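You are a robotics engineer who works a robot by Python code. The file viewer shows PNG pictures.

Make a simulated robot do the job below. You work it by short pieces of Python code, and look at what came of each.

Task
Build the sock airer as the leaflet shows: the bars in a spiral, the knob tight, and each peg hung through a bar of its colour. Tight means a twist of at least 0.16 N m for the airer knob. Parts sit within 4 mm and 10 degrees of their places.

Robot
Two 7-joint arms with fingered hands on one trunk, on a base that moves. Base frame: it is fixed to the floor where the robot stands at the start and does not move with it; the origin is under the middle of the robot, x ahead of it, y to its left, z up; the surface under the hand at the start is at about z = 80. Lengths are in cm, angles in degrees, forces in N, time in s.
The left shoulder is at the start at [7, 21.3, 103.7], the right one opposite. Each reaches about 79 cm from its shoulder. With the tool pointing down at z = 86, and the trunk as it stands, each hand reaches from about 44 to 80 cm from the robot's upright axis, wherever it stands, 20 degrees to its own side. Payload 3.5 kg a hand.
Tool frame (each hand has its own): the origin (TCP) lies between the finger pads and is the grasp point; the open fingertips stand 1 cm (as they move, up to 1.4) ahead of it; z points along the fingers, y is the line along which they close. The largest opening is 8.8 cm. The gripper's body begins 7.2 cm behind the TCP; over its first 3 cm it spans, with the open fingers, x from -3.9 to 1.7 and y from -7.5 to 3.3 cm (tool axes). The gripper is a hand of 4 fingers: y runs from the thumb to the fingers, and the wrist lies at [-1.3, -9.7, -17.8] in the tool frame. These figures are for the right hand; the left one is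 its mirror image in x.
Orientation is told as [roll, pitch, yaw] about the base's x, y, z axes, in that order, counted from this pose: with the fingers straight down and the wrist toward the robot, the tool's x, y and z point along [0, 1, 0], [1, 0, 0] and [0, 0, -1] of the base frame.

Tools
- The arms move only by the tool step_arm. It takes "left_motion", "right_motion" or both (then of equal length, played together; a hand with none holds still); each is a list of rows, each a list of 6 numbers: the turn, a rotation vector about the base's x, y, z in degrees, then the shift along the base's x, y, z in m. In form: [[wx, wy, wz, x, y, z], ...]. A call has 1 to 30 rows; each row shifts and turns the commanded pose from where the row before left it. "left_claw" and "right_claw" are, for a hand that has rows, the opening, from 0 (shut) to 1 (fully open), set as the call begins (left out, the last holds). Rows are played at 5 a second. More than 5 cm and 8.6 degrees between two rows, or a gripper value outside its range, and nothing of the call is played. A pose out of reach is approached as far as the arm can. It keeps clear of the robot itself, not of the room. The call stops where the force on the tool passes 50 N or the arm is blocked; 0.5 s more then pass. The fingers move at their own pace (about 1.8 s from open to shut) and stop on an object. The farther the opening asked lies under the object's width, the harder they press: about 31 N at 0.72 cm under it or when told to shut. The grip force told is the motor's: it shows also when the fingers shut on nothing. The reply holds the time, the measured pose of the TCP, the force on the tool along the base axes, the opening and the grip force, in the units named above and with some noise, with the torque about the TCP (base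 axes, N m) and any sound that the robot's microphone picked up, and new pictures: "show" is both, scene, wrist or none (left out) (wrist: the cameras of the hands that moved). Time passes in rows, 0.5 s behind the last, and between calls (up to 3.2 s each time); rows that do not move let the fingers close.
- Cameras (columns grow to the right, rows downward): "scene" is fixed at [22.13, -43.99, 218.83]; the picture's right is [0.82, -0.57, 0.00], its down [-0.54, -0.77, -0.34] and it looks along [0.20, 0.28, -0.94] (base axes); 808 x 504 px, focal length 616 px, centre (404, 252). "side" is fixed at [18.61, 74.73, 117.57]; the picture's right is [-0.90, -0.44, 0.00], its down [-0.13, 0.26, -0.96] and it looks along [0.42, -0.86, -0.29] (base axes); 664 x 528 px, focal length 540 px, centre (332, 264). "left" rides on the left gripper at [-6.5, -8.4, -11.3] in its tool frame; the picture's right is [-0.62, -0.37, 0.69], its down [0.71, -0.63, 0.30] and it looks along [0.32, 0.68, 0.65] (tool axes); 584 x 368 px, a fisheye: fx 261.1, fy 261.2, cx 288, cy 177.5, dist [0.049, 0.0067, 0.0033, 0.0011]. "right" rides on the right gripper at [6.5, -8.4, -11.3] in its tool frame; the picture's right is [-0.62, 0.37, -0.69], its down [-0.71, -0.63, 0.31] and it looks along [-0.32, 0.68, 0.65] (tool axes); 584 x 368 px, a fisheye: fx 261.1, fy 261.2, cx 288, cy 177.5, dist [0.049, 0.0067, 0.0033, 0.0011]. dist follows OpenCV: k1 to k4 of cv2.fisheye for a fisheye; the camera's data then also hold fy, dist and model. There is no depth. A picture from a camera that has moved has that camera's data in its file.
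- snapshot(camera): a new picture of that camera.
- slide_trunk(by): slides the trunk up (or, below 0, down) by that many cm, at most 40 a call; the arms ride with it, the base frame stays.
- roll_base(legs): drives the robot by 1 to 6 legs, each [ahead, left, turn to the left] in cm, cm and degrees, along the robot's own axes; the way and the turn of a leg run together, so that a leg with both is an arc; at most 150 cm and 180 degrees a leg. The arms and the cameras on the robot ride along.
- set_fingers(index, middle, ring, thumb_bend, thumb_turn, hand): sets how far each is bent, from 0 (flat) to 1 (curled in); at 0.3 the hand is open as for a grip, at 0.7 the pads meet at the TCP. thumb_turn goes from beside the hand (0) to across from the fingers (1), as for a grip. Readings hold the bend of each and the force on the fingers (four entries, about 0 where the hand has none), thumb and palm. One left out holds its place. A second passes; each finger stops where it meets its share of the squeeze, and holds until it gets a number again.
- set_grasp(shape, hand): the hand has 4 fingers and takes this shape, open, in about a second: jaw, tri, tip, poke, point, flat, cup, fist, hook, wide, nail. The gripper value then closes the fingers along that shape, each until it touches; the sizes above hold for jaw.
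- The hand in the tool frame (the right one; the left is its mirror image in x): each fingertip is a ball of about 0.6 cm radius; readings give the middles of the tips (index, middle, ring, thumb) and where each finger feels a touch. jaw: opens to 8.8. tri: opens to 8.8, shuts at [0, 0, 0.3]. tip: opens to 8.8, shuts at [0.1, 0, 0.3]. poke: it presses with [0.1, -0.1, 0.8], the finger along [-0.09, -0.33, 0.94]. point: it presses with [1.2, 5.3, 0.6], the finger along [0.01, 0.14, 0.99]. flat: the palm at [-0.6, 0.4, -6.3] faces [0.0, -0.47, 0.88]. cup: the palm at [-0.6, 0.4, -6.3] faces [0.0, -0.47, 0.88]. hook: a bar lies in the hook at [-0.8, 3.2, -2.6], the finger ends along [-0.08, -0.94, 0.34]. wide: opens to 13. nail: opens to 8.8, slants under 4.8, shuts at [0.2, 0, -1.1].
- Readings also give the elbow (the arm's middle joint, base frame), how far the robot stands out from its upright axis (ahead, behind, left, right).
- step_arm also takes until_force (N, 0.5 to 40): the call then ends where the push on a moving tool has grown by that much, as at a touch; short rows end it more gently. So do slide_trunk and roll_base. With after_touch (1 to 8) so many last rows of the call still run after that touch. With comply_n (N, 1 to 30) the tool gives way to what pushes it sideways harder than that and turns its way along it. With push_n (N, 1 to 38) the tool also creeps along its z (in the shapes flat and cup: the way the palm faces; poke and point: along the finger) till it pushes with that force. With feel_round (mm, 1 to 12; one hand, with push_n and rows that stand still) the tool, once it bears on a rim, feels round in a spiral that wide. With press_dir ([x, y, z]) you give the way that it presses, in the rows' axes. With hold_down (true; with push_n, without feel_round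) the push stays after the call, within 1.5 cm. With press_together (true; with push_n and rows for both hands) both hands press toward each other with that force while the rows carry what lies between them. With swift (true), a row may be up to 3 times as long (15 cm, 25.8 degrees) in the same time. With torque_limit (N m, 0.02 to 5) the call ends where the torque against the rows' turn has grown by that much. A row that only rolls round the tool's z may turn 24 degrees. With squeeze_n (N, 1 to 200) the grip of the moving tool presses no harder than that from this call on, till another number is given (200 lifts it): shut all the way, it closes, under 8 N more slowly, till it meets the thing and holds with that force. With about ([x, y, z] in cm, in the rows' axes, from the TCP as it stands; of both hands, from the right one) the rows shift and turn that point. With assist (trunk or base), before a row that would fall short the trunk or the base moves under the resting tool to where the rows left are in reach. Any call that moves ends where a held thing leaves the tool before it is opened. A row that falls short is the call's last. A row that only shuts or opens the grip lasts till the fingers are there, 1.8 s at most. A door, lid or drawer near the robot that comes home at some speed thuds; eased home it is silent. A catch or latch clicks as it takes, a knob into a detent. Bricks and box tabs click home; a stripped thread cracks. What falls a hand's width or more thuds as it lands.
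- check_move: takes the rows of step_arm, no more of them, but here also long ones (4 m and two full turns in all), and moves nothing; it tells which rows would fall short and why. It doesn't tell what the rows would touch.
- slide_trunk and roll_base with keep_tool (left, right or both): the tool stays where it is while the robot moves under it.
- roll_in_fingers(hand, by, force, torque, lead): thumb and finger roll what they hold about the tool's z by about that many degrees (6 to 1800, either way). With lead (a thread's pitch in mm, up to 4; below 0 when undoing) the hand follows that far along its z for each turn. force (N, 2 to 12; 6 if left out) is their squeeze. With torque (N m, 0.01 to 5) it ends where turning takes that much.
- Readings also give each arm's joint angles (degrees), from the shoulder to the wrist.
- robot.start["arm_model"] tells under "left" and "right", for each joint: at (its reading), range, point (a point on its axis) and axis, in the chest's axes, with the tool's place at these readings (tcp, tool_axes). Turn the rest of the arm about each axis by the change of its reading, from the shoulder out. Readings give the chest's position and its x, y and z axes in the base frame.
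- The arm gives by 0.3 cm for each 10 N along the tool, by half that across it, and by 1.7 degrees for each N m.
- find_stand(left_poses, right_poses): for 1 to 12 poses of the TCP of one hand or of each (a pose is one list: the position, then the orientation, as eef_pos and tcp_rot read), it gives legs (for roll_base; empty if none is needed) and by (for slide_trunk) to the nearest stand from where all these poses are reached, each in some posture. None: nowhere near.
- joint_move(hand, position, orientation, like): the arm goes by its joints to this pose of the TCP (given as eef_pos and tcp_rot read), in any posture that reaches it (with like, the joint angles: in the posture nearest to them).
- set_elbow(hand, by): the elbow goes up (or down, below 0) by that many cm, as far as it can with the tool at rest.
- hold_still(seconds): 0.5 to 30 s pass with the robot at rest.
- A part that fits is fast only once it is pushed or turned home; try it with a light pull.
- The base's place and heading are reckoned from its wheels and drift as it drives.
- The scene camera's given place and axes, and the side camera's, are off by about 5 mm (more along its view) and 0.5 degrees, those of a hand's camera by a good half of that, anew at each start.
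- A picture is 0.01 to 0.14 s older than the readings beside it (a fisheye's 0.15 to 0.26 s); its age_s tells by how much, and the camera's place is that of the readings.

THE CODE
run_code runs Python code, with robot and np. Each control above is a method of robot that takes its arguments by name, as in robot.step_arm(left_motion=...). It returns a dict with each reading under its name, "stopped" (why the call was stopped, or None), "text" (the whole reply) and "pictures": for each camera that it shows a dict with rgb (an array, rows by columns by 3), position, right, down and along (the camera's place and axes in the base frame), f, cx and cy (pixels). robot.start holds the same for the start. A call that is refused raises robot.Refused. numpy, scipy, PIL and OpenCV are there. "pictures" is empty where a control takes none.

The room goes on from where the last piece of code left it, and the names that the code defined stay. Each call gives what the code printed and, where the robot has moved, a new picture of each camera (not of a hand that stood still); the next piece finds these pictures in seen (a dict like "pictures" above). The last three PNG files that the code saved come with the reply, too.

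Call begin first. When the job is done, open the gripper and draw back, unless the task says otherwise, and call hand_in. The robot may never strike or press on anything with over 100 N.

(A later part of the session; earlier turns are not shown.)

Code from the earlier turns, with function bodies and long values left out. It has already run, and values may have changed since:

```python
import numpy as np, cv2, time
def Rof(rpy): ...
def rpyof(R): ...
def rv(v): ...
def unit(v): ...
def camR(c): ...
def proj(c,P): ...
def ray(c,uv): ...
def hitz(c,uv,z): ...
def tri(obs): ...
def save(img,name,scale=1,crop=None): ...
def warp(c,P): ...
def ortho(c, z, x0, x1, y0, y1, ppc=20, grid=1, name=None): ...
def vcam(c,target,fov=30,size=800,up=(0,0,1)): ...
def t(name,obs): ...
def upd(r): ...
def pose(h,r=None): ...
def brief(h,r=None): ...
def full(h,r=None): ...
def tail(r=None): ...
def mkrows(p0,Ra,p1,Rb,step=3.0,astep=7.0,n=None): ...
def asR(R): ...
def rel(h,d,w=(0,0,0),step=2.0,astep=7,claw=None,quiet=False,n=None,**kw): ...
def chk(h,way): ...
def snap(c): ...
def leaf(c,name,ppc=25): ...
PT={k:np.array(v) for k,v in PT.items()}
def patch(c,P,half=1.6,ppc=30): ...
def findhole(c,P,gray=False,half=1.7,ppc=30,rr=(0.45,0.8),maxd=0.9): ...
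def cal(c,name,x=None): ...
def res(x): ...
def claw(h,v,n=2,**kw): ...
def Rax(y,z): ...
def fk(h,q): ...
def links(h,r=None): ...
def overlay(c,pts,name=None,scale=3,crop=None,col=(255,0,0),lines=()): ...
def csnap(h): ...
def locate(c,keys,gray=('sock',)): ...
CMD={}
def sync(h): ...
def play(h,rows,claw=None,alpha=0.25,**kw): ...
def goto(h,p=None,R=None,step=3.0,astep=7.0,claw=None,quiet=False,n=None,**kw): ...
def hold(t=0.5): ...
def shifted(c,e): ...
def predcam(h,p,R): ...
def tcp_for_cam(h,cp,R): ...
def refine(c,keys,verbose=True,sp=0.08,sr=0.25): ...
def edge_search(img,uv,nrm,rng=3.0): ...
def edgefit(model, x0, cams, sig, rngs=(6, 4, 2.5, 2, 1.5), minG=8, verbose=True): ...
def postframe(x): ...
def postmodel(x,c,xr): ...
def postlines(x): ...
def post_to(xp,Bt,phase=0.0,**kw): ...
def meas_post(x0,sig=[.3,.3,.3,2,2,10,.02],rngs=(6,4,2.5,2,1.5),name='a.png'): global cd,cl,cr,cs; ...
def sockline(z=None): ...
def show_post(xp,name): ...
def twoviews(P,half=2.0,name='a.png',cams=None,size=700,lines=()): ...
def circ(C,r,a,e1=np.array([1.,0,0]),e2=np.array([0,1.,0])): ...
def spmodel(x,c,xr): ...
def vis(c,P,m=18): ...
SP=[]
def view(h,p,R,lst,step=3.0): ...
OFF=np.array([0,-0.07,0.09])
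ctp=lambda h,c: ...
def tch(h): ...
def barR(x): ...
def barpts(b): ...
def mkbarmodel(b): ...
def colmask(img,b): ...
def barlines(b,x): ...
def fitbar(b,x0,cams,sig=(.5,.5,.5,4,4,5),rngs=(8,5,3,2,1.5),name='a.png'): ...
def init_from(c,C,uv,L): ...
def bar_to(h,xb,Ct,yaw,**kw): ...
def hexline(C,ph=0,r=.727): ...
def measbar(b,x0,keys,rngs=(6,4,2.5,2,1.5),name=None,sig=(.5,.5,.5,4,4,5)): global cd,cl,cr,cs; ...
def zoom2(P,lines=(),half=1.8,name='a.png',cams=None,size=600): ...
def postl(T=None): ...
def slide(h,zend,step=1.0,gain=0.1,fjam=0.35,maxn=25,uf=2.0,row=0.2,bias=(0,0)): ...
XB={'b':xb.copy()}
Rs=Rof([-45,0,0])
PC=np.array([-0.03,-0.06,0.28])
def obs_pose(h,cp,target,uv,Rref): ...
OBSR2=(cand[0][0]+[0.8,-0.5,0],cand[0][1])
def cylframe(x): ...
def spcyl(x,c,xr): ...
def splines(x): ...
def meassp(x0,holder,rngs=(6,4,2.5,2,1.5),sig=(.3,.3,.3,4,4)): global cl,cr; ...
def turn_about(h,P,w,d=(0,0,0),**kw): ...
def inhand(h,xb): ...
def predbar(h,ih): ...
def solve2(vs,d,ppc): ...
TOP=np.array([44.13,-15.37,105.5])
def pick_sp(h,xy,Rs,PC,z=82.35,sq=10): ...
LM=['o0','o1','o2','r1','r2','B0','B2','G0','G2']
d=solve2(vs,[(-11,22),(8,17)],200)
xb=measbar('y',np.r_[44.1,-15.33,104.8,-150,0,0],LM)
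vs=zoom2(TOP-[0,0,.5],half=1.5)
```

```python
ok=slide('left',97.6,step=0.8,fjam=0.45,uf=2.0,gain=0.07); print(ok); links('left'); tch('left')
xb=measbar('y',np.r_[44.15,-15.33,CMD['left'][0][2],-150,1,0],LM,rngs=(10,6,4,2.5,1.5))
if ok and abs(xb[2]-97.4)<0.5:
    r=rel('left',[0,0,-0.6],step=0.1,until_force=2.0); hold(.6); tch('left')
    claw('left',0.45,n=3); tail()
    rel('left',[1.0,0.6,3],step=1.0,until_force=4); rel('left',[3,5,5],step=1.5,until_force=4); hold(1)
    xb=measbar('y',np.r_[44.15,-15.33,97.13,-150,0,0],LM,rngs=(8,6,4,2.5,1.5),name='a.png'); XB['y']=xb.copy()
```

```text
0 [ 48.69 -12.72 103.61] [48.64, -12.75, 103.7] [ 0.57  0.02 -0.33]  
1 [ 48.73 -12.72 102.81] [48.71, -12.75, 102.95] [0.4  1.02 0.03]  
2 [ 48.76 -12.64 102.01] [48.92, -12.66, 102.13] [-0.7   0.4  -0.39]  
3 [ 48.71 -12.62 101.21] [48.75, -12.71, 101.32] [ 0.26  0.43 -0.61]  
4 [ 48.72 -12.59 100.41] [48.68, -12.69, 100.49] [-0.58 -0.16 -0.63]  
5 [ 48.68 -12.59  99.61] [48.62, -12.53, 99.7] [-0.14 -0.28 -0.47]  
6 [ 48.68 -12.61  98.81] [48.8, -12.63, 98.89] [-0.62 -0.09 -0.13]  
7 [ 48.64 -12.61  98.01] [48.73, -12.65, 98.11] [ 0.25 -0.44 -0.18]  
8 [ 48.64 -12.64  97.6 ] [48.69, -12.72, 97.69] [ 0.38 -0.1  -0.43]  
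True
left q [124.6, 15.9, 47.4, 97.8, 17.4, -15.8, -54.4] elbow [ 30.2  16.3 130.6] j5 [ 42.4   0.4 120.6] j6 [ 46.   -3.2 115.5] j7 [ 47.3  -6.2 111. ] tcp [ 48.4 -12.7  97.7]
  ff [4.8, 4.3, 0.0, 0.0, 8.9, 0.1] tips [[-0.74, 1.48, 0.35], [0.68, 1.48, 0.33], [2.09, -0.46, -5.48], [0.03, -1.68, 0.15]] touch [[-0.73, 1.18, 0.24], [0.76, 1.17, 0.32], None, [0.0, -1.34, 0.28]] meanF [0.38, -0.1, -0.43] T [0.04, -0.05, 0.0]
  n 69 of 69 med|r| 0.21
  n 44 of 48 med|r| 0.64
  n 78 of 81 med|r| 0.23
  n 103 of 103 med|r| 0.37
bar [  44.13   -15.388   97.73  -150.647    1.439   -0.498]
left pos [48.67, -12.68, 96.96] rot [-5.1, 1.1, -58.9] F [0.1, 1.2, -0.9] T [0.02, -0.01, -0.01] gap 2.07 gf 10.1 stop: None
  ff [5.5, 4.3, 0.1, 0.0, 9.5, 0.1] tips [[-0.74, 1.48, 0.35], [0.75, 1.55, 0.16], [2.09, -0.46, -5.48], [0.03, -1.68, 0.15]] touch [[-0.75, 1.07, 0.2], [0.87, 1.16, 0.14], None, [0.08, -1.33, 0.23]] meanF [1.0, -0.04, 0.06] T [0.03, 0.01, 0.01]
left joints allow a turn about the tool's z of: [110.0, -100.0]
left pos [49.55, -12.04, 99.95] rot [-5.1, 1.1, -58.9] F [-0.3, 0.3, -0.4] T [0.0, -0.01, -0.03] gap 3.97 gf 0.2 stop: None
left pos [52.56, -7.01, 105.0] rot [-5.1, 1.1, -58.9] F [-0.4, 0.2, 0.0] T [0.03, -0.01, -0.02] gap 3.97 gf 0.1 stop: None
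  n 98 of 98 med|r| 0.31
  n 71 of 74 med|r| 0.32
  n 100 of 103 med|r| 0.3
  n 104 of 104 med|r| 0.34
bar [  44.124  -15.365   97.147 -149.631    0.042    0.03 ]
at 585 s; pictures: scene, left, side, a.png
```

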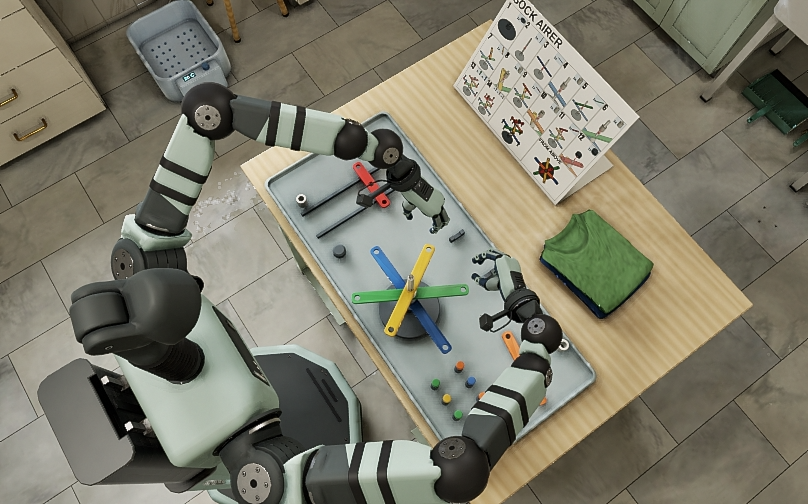

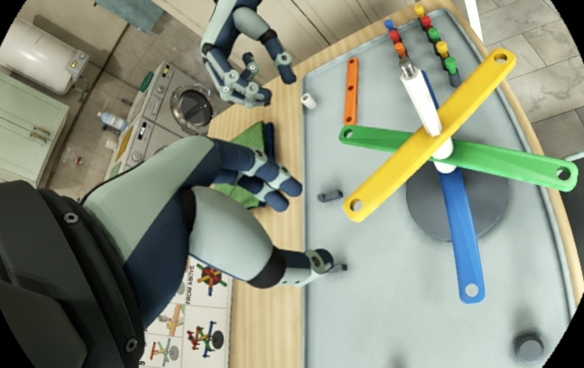

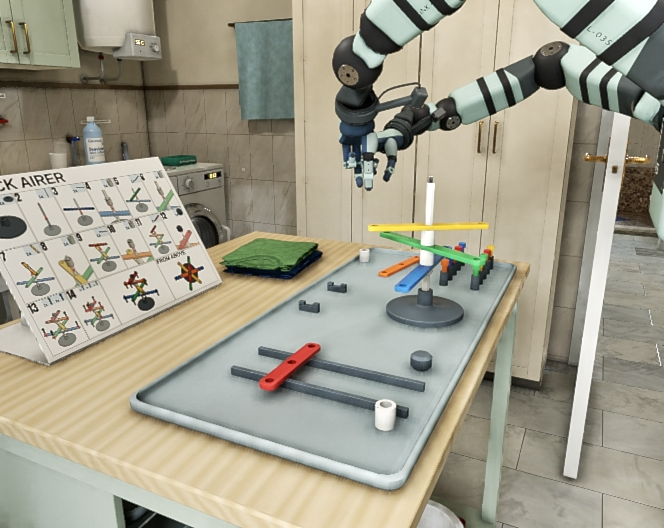

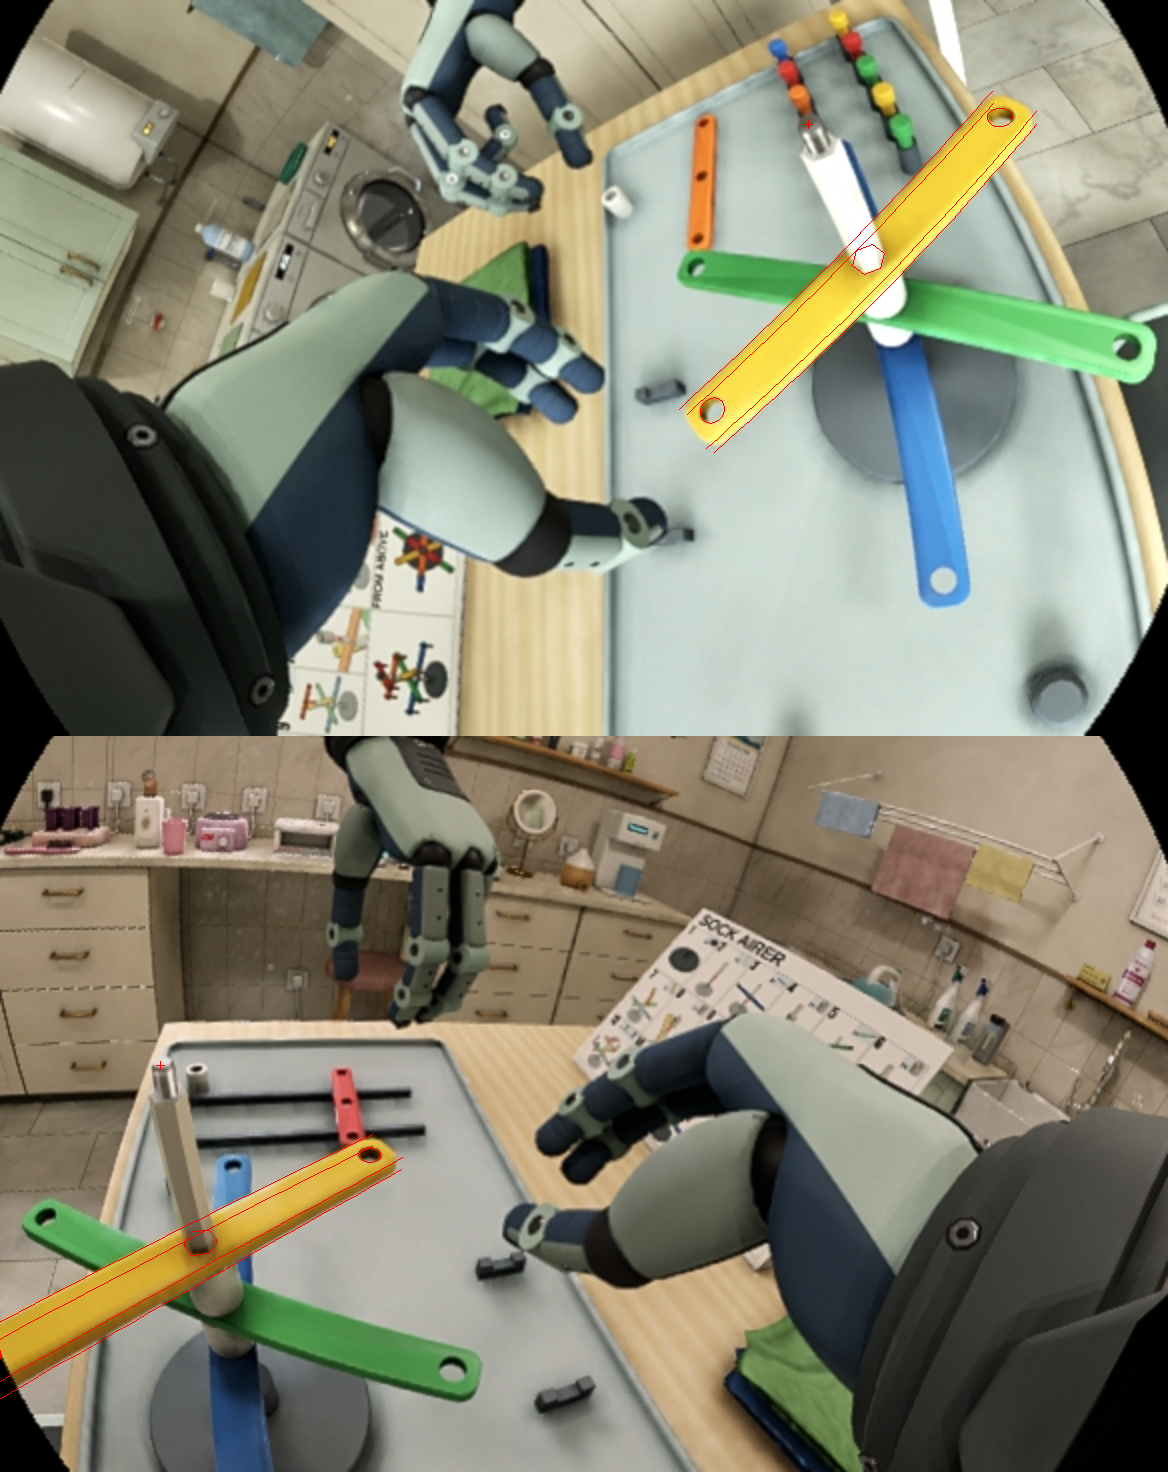

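```python
PT['Y0']=XB['y'][:3]-9.4*barR(XB['y'])[:,0]; PT['Y2']=XB['y'][:3]+9.4*barR(XB['y'])[:,0]; LM+=['Y0','Y2']
goto('left',[48,12,103],[-25,0,-15],step=2.5); upd(robot.set_grasp(shape='tip',hand='left'))
Pq=np.r_[SP[2][:2],82.5]
chk('left',[([41,22,95],Rs),(Pq+[0,0,7],Rs),(Pq,Rs)])
goto('left',[41,22,95],Rs,step=2.5,claw=0.46); hold(1)
c=refine(csnap('left'),['r1','r2','r0','B0']); c['hand']='left'
x,T=edgefit(spmodel,SP[2],[c],[.3,.3,.01,.01,.01,.01],rngs=(4,3,2,1.5)); print(x,SP[2])
pick_sp('left',SP[2][:2]+[0,0.03],Rs,PC); links('left')
```

```text
left pos [47.92, 11.89, 102.98] rot [-25.0, 0.0, -15.2] F [-0.3, 0.2, -0.4] T [0.0, -0.04, 0.0] gap 3.97 gf 0.1 stop: None
4 rows: every row is in reach
left fingertips at the last pose, as now bent (base frame): [[42.9, 21.2, 82.5], [37.7, 24.4, 84.6], [37.4, 26.1, 84.3], [33.1, 21.2, 82.4]]
left pos [41.02, 22.06, 94.97] rot [-45.0, 0.0, -0.1] F [-1.2, 0.2, 1.2] T [-0.01, 0.01, -0.02] gap 3.98 gf 0.0 stop: None
refine ['r1', 'B0'] [ 0.031 -0.004  0.024  0.103  0.119  0.246] maxres 0.4
  n 34 of 34 med|r| 0.1
[37.883 21.354 83.339 80.55   1.173  0.688] [37.914 21.321 83.339 80.55   1.168  0.682]
left pos [37.98, 21.55, 82.47] rot [-45.0, 0.1, 0.0] F [0.1, 0.1, 0.4] T [-0.01, 0.0, 0.04] gap 4.0 gf 0.1 stop: None
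  ff [8.9, 0.1, 0.0, 0.0, 8.7, 0.0] tips [[-0.09, 1.44, 0.28], [0.7, -0.18, -4.89], [2.13, -0.42, -5.6], [0.01, -1.48, 0.23]] touch [[-0.07, 1.1, 0.25], None, None, [0.05, -1.05, 0.16]] meanF [0.03, 0.09, 0.12] T [0.01, -0.02, -0.01]
left pos [37.9, 21.58, 86.44] rot [-45.0, 0.1, 0.0] F [-0.5, 0.1, -0.1] T [0.02, -0.03, 0.0] gap 1.98 gf 10.0 stop: None
  ff [8.6, 0.1, 0.1, 0.1, 8.6, 0.0] tips [[-0.09, 1.44, 0.28], [0.7, -0.18, -4.89], [2.13, -0.42, -5.6], [0.01, -1.48, 0.23]] touch [[-0.09, 1.12, 0.32], None, None, [0.0, -1.16, 0.25]] meanF [-0.15, -0.04, 0.03] T [0.03, 0.04, -0.01]
left q [142.3, 111.8, 26.8, 109.8, 40.1, -15.1, -69.6] elbow [  1.2  38.3 106.4] j5 [ 23.3  37.5 103.1] j6 [28.  35.1 98.2] j7 [31.3 32.  95.1] tcp [37.7 21.7 86.6]
at 601 s; pictures: scene, left, side, a.png
```

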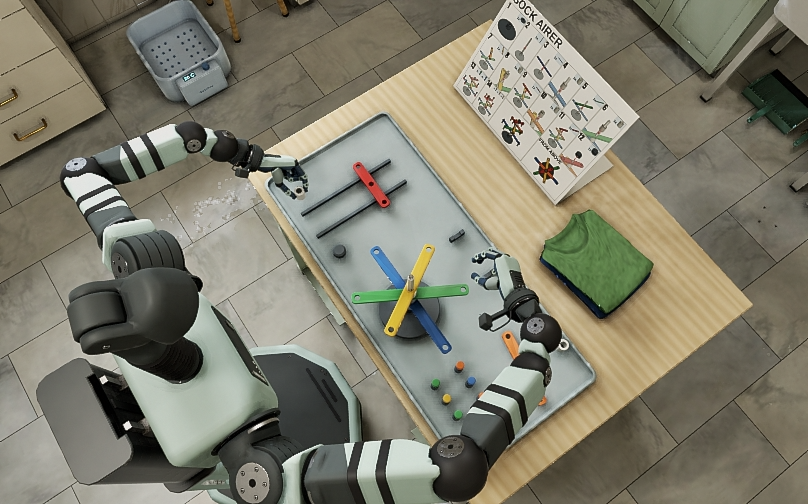

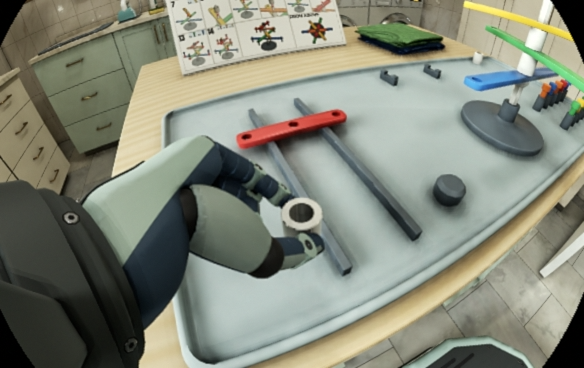

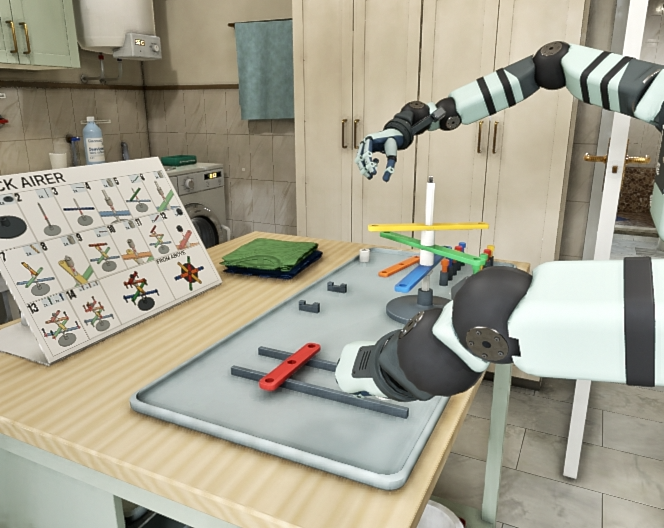

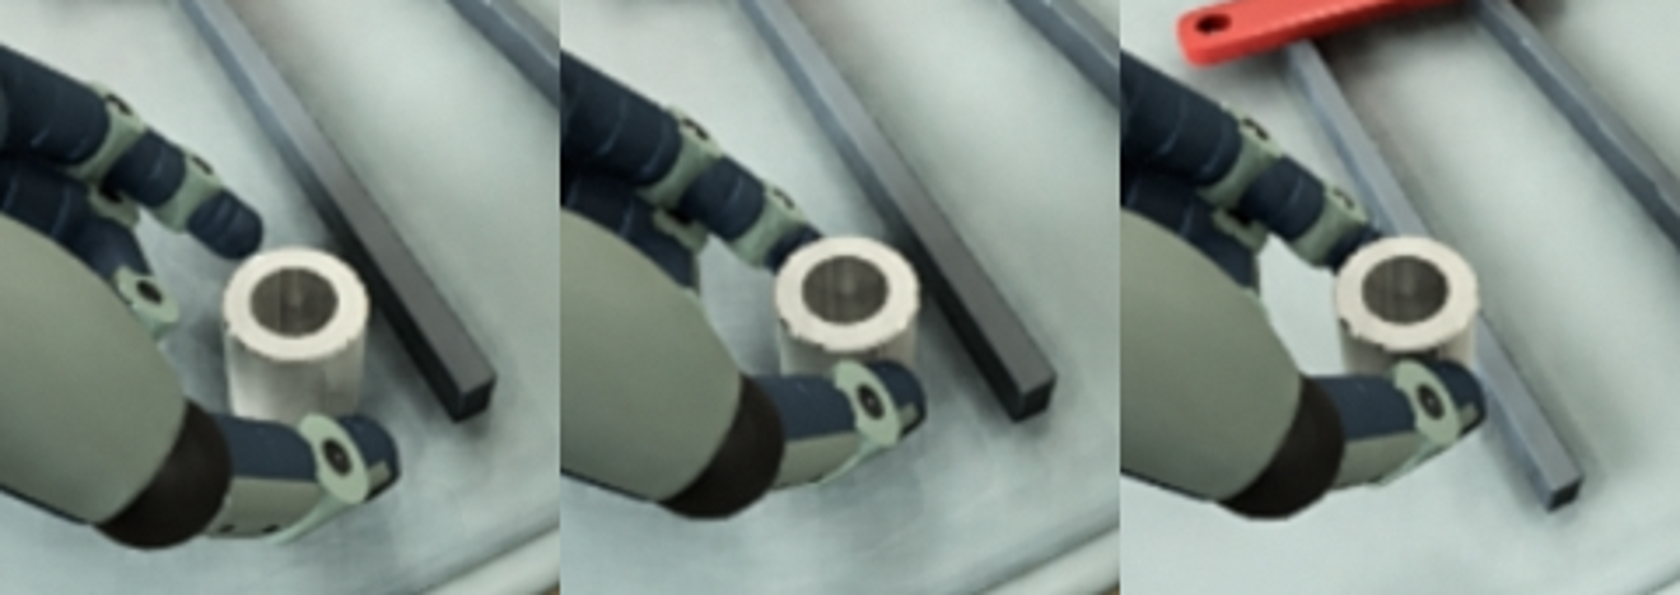

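```python
goto('left',[47,16,96],Rs,step=2.5); links('left')
goto('left',[47,8,109.5],Rs,step=2.5); links('left')
goto('right',*OBSR2,quiet=True)
goto('left',[44.08,-15.12,109.0],Rs,step=2); links('left')
rel('left',[0,0,-1.1],step=0.3,until_force=2); hold(1)
p,R=CMD['left']; xs=meassp(np.r_[p+OFF+R@PC+[0,0,1.0],0,0],'left')
vs=zoom2(TOP+[0,0,1.0],half=3.0)
```

```text
left pos [46.98, 16.22, 96.15] rot [-45.0, 0.0, -0.1] F [0.3, 0.4, -0.2] T [0.0, 0.01, 0.01] gap 1.99 gf 9.5 stop: None
left q [144.2, 75.7, 16.2, 111.0, 11.5, -14.4, -36.7] elbow [ 12.1  39.  120.5] j5 [ 31.7  32.4 112.1] j6 [ 37.1  29.8 108. ] j7 [ 40.4  26.7 104.9] tcp [46.8 16.3 96.3]
left pos [46.97, 7.94, 109.48] rot [-45.0, 0.2, 0.1] F [-0.1, -0.7, -0.2] T [0.01, -0.02, -0.04] gap 1.99 gf 9.9 stop: None
left q [158.1, 64.0, 26.3, 120.4, 21.6, -11.9, -13.1] elbow [ 12.8  36.5 127.7] j5 [ 31.6  24.6 124.9] j6 [ 37.   21.5 121.3] j7 [ 40.3  18.4 118.2] tcp [ 46.7   8.  109.6]
left pos [44.31, -15.26, 108.92] rot [-45.0, 0.2, 0.1] F [0.2, 0.2, 0.8] T [0.04, 0.0, -0.01] gap 1.99 gf 9.6 stop: None
left q [142.8, 23.8, 49.0, 125.8, 18.5, 16.3, 25.1] elbow [ 23.6  20.2 137. ] j5 [ 31.6   2.3 126.2] j6 [ 34.3  -1.8 120.9] j7 [ 37.6  -4.9 117.8] tcp [ 44.  -15.2 109.2]
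left pos [44.09, -15.17, 107.79] rot [-45.0, 0.2, 0.1] F [0.1, 1.1, 0.0] T [0.0, -0.03, 0.01] gap 1.99 gf 10.1 stop: None
  n 34 of 34 med|r| 0.25
  n 66 of 66 med|r| 0.26
spacer [ 44.276 -15.349 108.883   1.354   0.956] bottom [ 44.209 -15.396 106.084]
right [-0.39 -0.92  0.  ] down [-0.77  0.33 -0.55] px/cm 100
right [ 0.99  0.16 -0.  ] down [ 0.07 -0.44 -0.9 ] px/cm 100
at 612 s; pictures: scene, right, left, side, a.png
```

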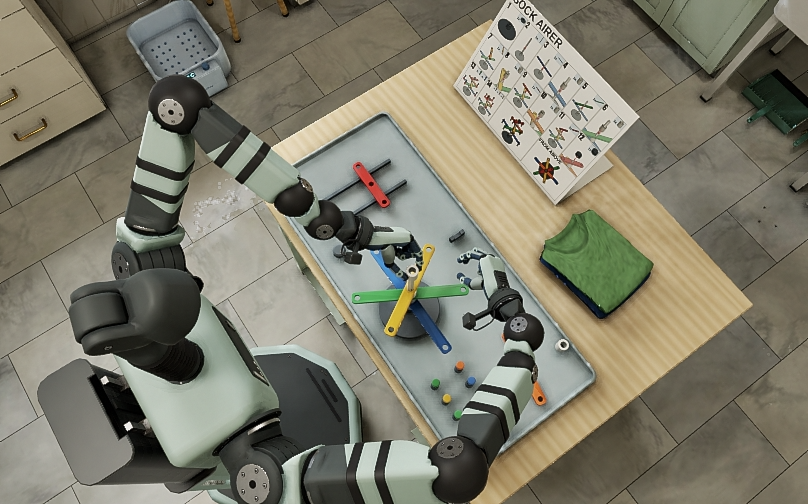

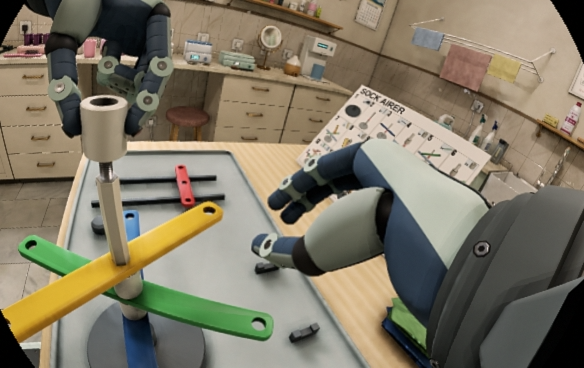

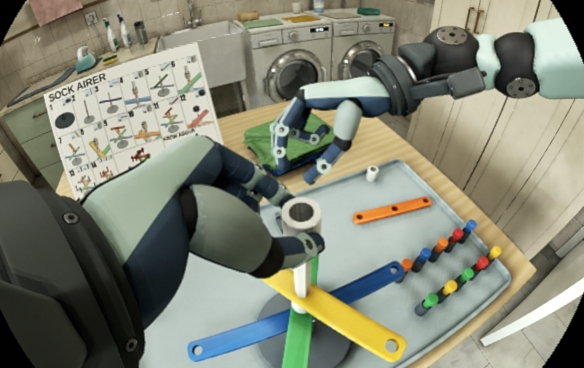

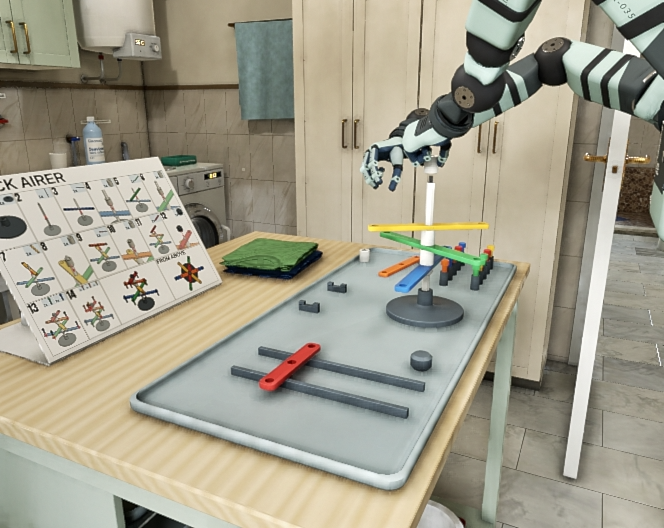

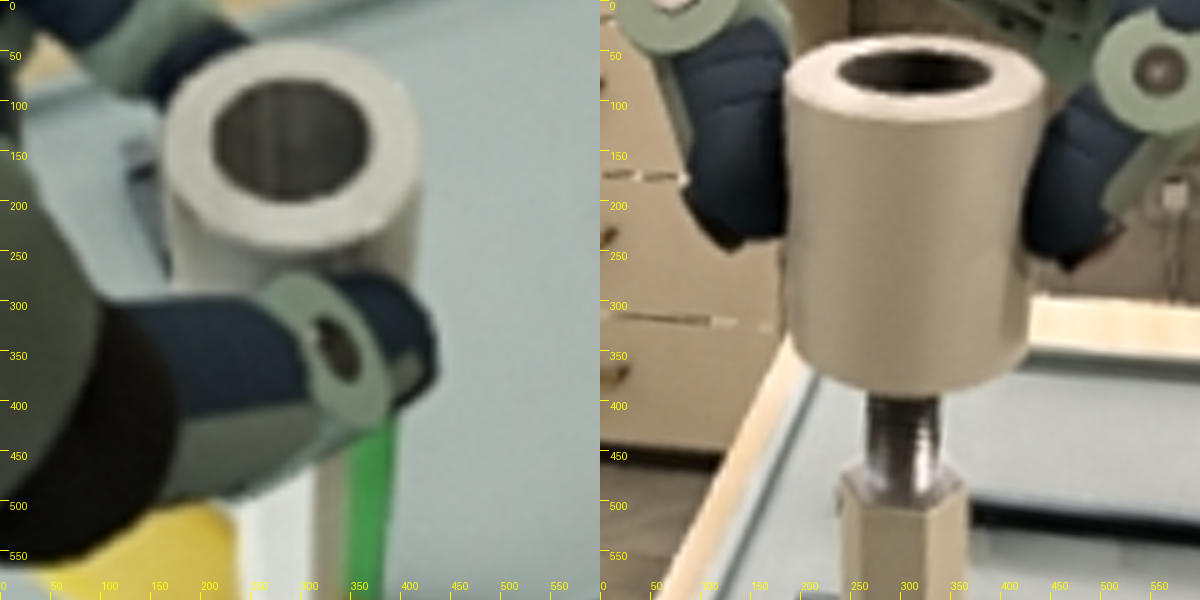

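```python
rel('left',[-0.03,0,-1.5],step=0.2,until_force=1.5,alpha=0); hold(1); tch('left')
cl=csnap('left'); cr=csnap('right'); vs=zoom2(TOP+[0,0,0.3],half=3.0)
```

```text
left pos [44.26, -15.15, 106.34] rot [-45.0, 0.2, 0.1] F [0.1, -0.3, 0.3] T [0.0, 0.01, -0.04] gap 1.99 gf 9.6 stop: None
  ff [8.5, 0.1, 0.0, 0.1, 8.4, 0.0] tips [[-0.09, 1.44, 0.28], [0.7, -0.18, -4.89], [2.13, -0.42, -5.6], [-0.15, -1.5, 0.15]] touch [[-0.08, 1.07, 0.28], None, None, [-0.05, -1.11, 0.17]] meanF [-0.17, 0.02, 0.22] T [0.02, 0.01, 0.0]
right [-0.39 -0.92  0.  ] down [-0.76  0.32 -0.57] px/cm 100
right [ 0.99  0.16 -0.  ] down [ 0.08 -0.47 -0.88] px/cm 100
at 615 s; pictures: scene, left, side, a.png
```

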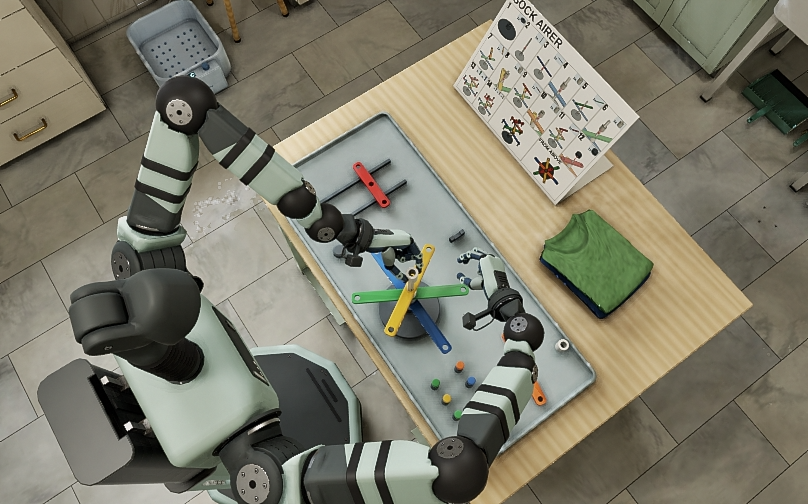

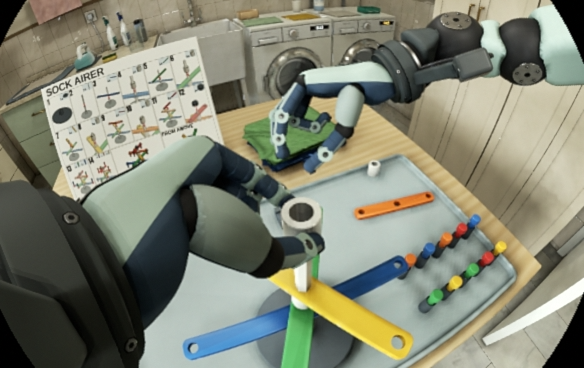

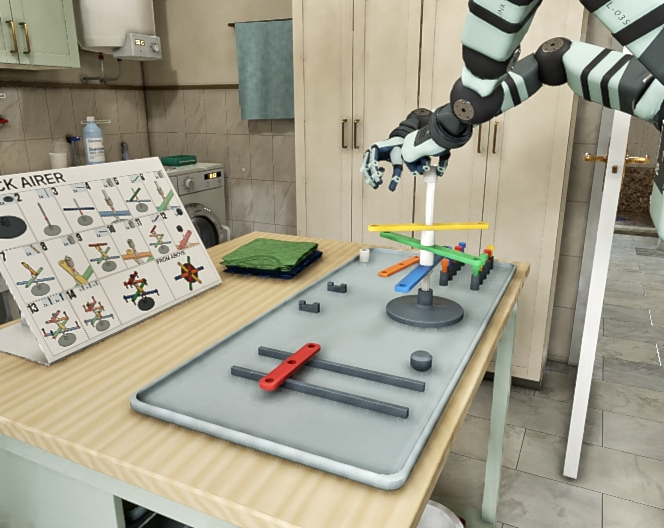

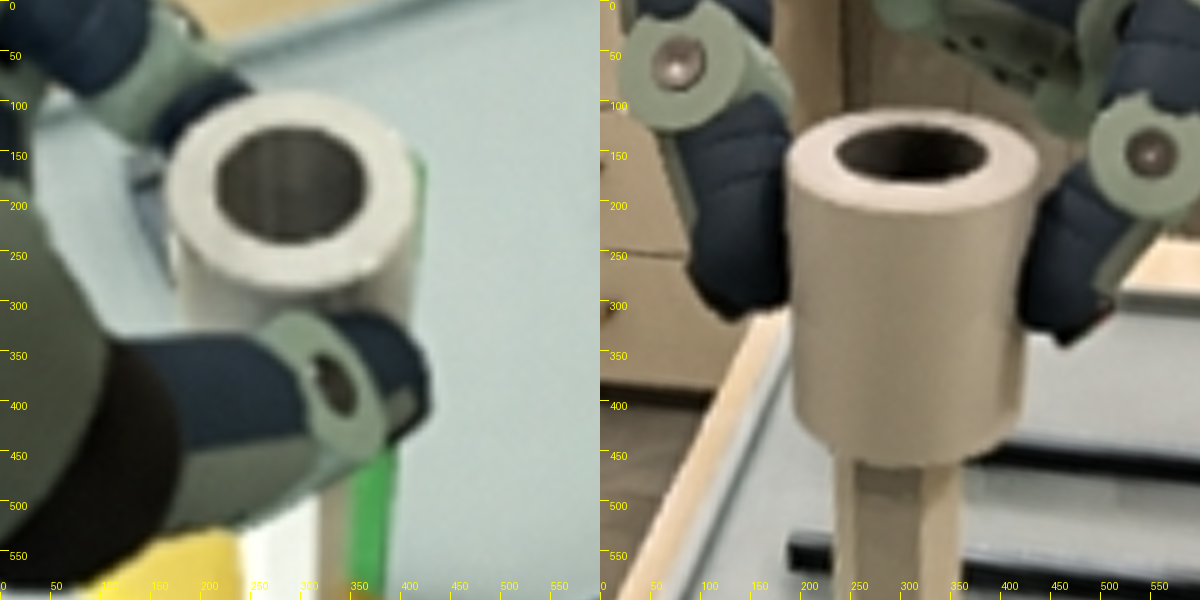

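```python
r=play('left',[[0,0,0,-0.0008,0,0]]+[[0,0,0,0,0,-0.001]]*11,until_force=2,alpha=0); brief('left'); stp=r['stopped']; r=hold(1); tch('left')
cl=csnap('left'); cr=csnap('right'); vs=zoom2(TOP+[0,0,0.0],half=3.0)
if not stp and r['left_mean force'][2]<0.8:
    ok=slide('left',99.5,step=1.5,fjam=1.8,uf=3.0,row=0.25,gain=0.07); print(ok)
```

```text
left pos [44.12, -15.06, 105.29] rot [-45.0, 0.2, 0.1] F [-0.7, 0.2, 0.5] T [0.04, -0.02, -0.01] gap 1.99 gf 10.3 stop: None
  ff [8.5, 0.0, 0.0, 0.0, 8.7, 0.1] tips [[-0.09, 1.44, 0.28], [0.7, -0.18, -4.89], [2.13, -0.42, -5.6], [-0.15, -1.5, 0.15]] touch [[-0.1, 1.14, 0.3], None, None, [-0.11, -1.04, 0.26]] meanF [-0.24, 0.27, 0.42] T [-0.03, -0.01, 0.01]
right [-0.4  -0.92  0.  ] down [-0.74  0.32 -0.6 ] px/cm 100
right [ 0.99  0.16 -0.  ] down [ 0.08 -0.49 -0.87] px/cm 100
0 [ 44.02 -15.16 103.76] [44.16, -15.13, 103.77] [-0.11  0.21 -0.14]  
1 [ 44.02 -15.16 102.26] [44.16, -15.17, 102.24] [-0.32  1.03 -0.24]  
2 [ 43.99 -15.09 100.76] [44.05, -15.21, 100.75] [-0.22 -0.04 -0.01]  
3 [ 43.99 -15.09  99.5 ] [44.25, -15.14, 99.48] [-0.69  0.14  0.06]  
True
at 629 s; pictures: scene, left, side, a.png
```

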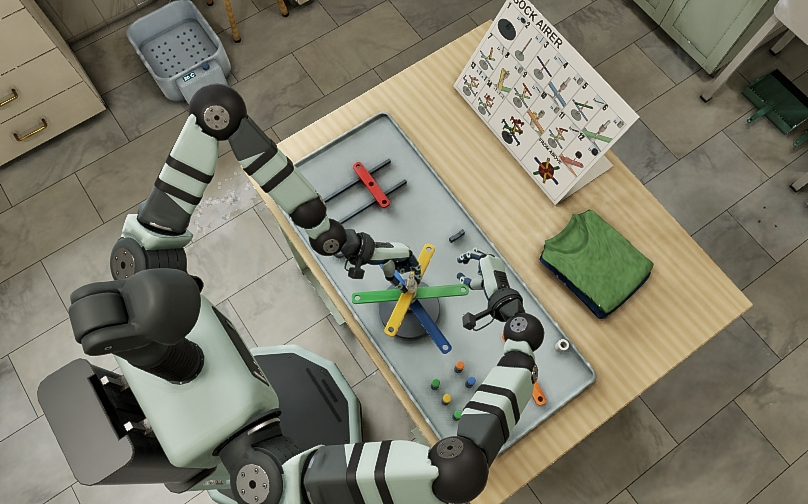

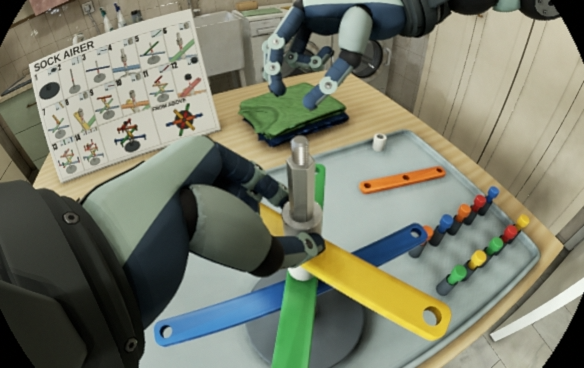

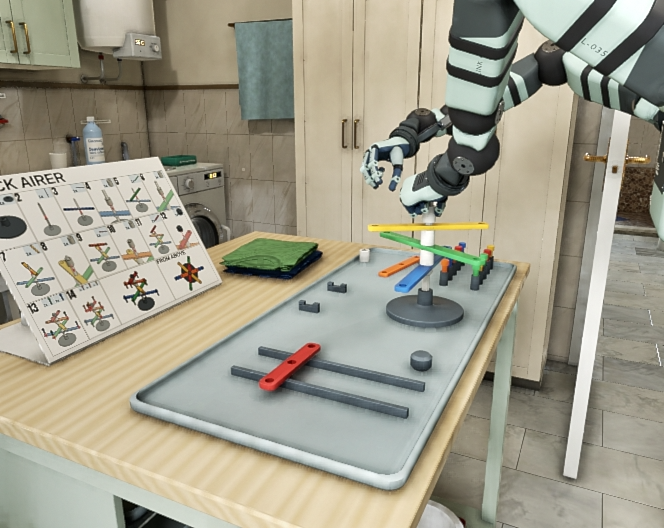

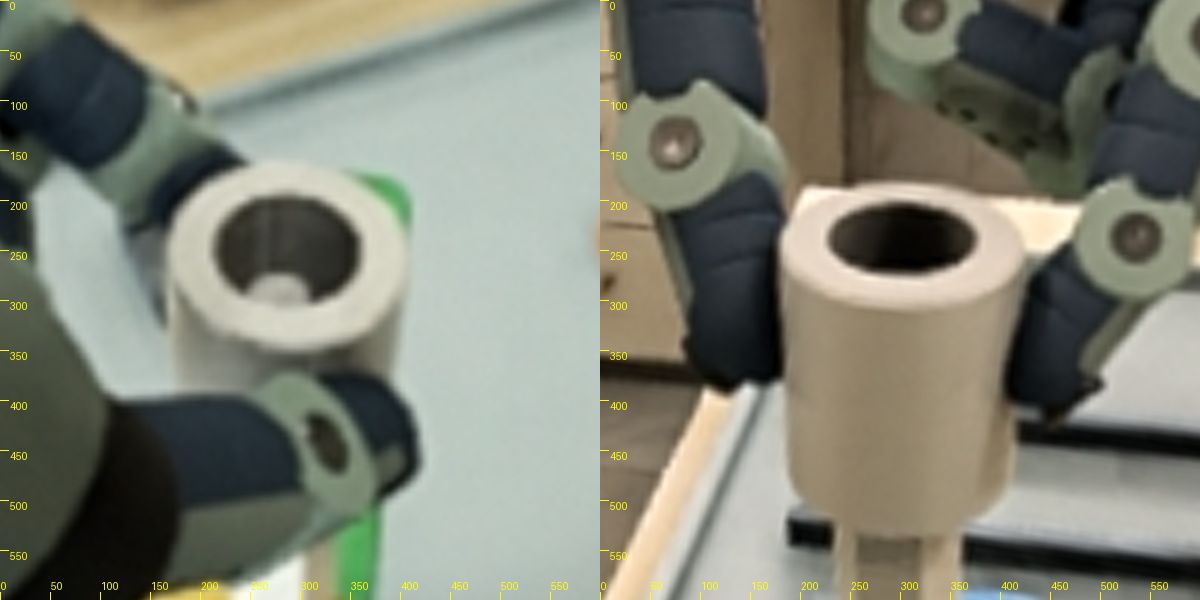

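```python
r=rel('left',[0,0,-0.9],step=0.1,until_force=3.0); hold(.6); tch('left')
claw('left',0.46,n=3); tail()
rel('left',[0,4,3],step=1.0,until_force=4); goto('left',[50,2,106],[-40,-5,-20],step=2)
goto('right',[58,-34,104],[10,0,10],step=2.5); goto('right',[57,-44,95],[0,0,-10.3],step=2.5,claw=0.41)
ua=unit(PT['o0']-PT['o2']); yo=np.degrees(np.arctan2(ua[1],ua[0]))-90
Pg=PT['o1']-3.6*ua+0.12*np.array([ua[1],-ua[0],0]); Pg[2]=81.6; Pg[:2]-=OFF[:2]
goto('right',Pg+[0,0,5],[0,0,yo],step=2); hold(1); c=csnap('right'); print(locate(c,['o0','o1','o2'])); links('right')
goto('right',Pg+[0,0,0.8],[0,0,yo],step=0.8,until_force=3)
r=rel('right',[0,0,-1.4],step=0.12,until_force=2.5); hold(1); tch('right')
```

```text
left pos [44.17, -15.1, 99.02] rot [-44.8, 0.1, 0.0] F [-1.3, 0.8, 2.9] T [-0.02, -0.03, -0.02] gap 1.9 gf 9.7 stop: stopped in row 8 (left hand): the force on the tool changed by as much as was asked; the commanded pose now lies on the row's line, as far along as the tool got
  ff [8.4, 0.0, 0.0, 0.0, 9.1, 0.0] tips [[-0.09, 1.44, 0.28], [0.7, -0.18, -4.89], [2.13, -0.42, -5.6], [-0.08, -1.54, 0.26]] touch [[-0.08, 1.1, 0.28], None, None, [-0.1, -1.06, 0.21]] meanF [-1.07, 0.39, 1.96] T [-0.01, -0.01, 0.01]
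left joints allow a turn about the tool's z of: [220.0, -220.0]
left pos [44.15, -11.06, 101.93] rot [-44.8, 0.1, 0.0] F [-1.3, 0.0, -0.4] T [-0.02, -0.01, 0.01] gap 4.04 gf 0.1 stop: None
left pos [49.97, 2.17, 105.89] rot [-40.4, -5.1, -19.8] F [-0.8, -0.9, 0.7] T [0.0, 0.03, 0.0] gap 4.05 gf 0.0 stop: None
right pos [57.91, -34.07, 104.07] rot [10.2, 0.0, 9.9] F [0.2, 0.3, 0.7] T [-0.02, -0.01, 0.02] gap 1.6 gf 0.2 stop: None
right pos [57.0, -44.11, 95.07] rot [0.0, 0.0, -10.3] F [-0.5, -0.4, 0.2] T [0.0, -0.01, 0.02] gap 3.35 gf 0.0 stop: None
right pos [56.91, -44.34, 86.64] rot [0.0, 0.2, -10.0] F [1.0, -0.4, 0.5] T [0.02, 0.04, -0.02] gap 3.35 gf 0.0 stop: None
(array([-0.125, -0.096,  0.069]), 2, np.float64(0.08559320366600787))
right q [123.4, 25.3, 5.3, 93.0, 9.4, 8.5, -16.3] elbow [ 29.1 -44.7 128.1] j5 [ 43.3 -43.6 110.9] j6 [ 46.8 -43.9 104.6] j7 [ 50.1 -44.5 100.2] tcp [ 56.6 -44.3  86.8]
right pos [56.89, -44.3, 82.53] rot [-0.1, 0.2, -10.0] F [0.6, 0.6, -0.4] T [-0.01, -0.02, -0.01] gap 3.35 gf 0.0 stop: None
right pos [56.71, -44.27, 81.73] rot [-0.1, 0.2, -10.0] F [0.1, -0.1, -0.3] T [0.01, -0.02, 0.0] gap 3.37 gf 0.1 stop: stopped in row 9 (right hand): the force on the tool changed by as much as was asked; the commanded pose now lies on the row's line, as far along as the tool got
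  ff [0.0, 0.0, 0.0, 0.0, 0.1, 0.0] tips [[0.71, 2.4, 0.24], [-0.67, 2.38, 0.25], [-2.12, -0.63, -4.74], [0.08, -2.54, 0.34]] touch None meanF [0.13, -0.16, -0.03] T [0.01, -0.01, -0.01]
at 649 s; pictures: scene, right, left, side
```

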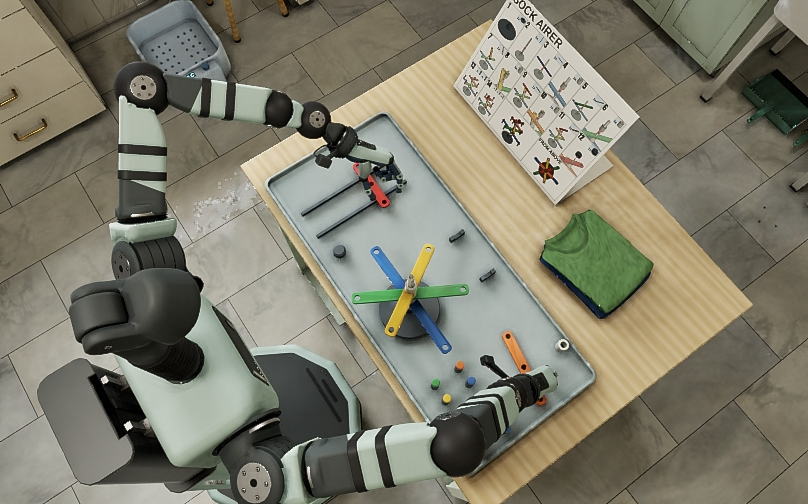

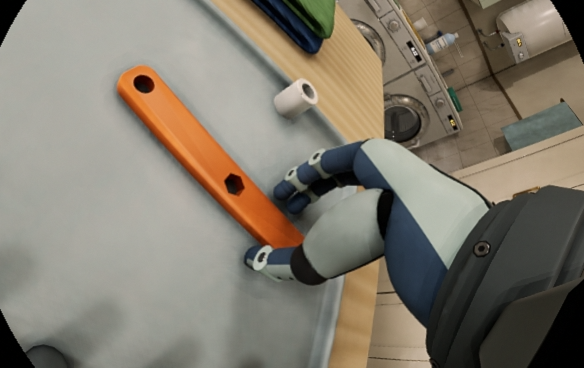

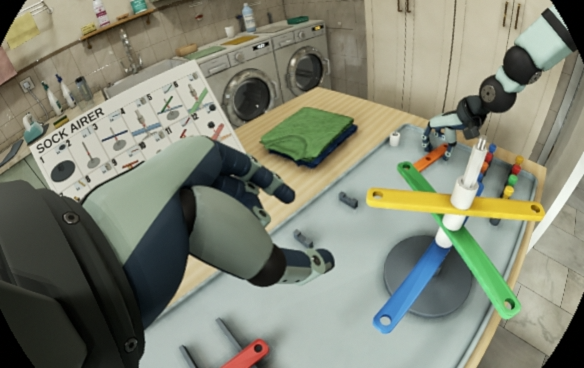

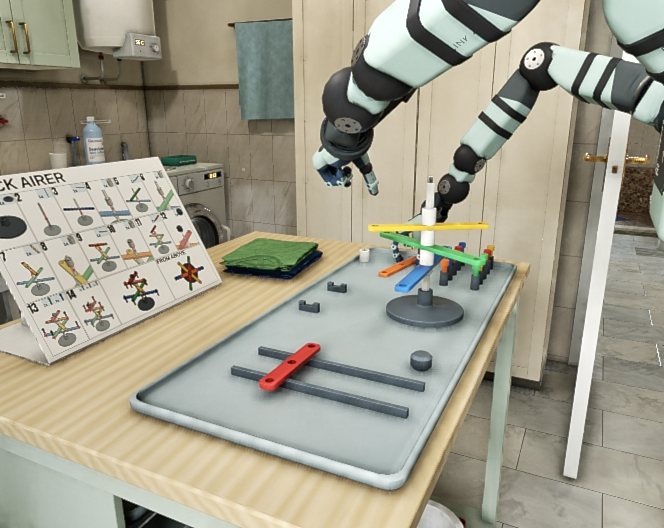

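```python
for i in range(4):
    rel('right',[0,0,-0.08],n=1,quiet=True); r=hold(.6); tch('right')
    if r['right_mean force'][2]>2: break
claw('right',0.0,n=3,squeeze_n=12); hold(1); brief('right'); tch('right')
rel('right',[0,0,1.3],step=0.3); hold(2); tch('right')
cr=csnap('right'); cs=csnap('scene'); cd=csnap('side')
xb=fitbar('o',np.r_[PT['o1'][:2],82.35,yo+90,1,0],[cr,cs]); IH=inhand('right',xb); print(IH)
```

```text
ff [0.1, 1.1, 0.0, 0.0, 0.1, 0.0] tips [[0.71, 2.4, 0.24], [-0.67, 2.38, 0.25], [-2.12, -0.63, -4.74], [-0.03, -2.42, 0.17]] touch [None, [-1.16, 2.31, 0.95], None, None] meanF [0.12, -0.15, 1.41] T [0.0, 0.01, 0.0]
  ff [0.0, 0.7, 0.0, 0.0, 3.0, 0.1] tips [[0.71, 2.4, 0.24], [-0.67, 2.38, 0.25], [-2.12, -0.63, -4.74], [-0.05, -2.45, 0.31]] touch [None, [-1.04, 2.34, 0.97], None, [0.31, -2.82, 0.95]] meanF [0.41, 0.2, 4.02] T [0.0, 0.08, 0.0]
right pos [56.7, -44.19, 81.68] rot [0.1, 0.1, -10.1] F [-2.1, 0.8, 3.4] T [0.01, 0.05, -0.02] gap 1.95 gf 11.8 stop: None
  ff [5.8, 5.2, 0.0, 0.1, 13.3, 0.1] tips [[0.78, 1.34, 0.3], [-0.75, 1.31, 0.29], [-2.12, -0.6, -5.21], [0.11, -1.83, 0.3]] touch [[0.77, 1.08, 0.44], [-0.82, 1.01, 0.31], None, [0.08, -1.48, 0.42]] meanF [-1.05, 0.33, 3.5] T [0.01, 0.05, -0.02]
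right pos [56.86, -44.43, 82.66] rot [0.0, 0.0, -10.2] F [-0.8, -0.6, 0.2] T [-0.04, -0.01, 0.0] gap 1.92 gf 12.0 stop: None
  ff [5.3, 6.3, 0.0, 0.0, 11.6, 0.0] tips [[0.78, 1.34, 0.3], [-0.83, 1.38, 0.33], [-2.07, -0.34, -5.53], [-0.07, -1.82, 0.19]] touch [[0.71, 1.0, 0.34], [-0.78, 0.96, 0.33], None, [-0.21, -1.39, 0.21]] meanF [0.06, -0.12, -0.36] T [-0.01, 0.0, 0.01]
  n 73 of 74 med|r| 0.13
  n 84 of 84 med|r| 0.46
bar [ 57.351 -40.797  82.503  80.142  -0.411  -0.734]
(array([ 3.564, -0.018,  0.31 ]), array([[ 1.   , -0.003, -0.009],
       [-0.003, -1.   , -0.015],
       [-0.008,  0.015, -1.   ]]))
at 657 s; pictures: scene, right, side, a.png
```

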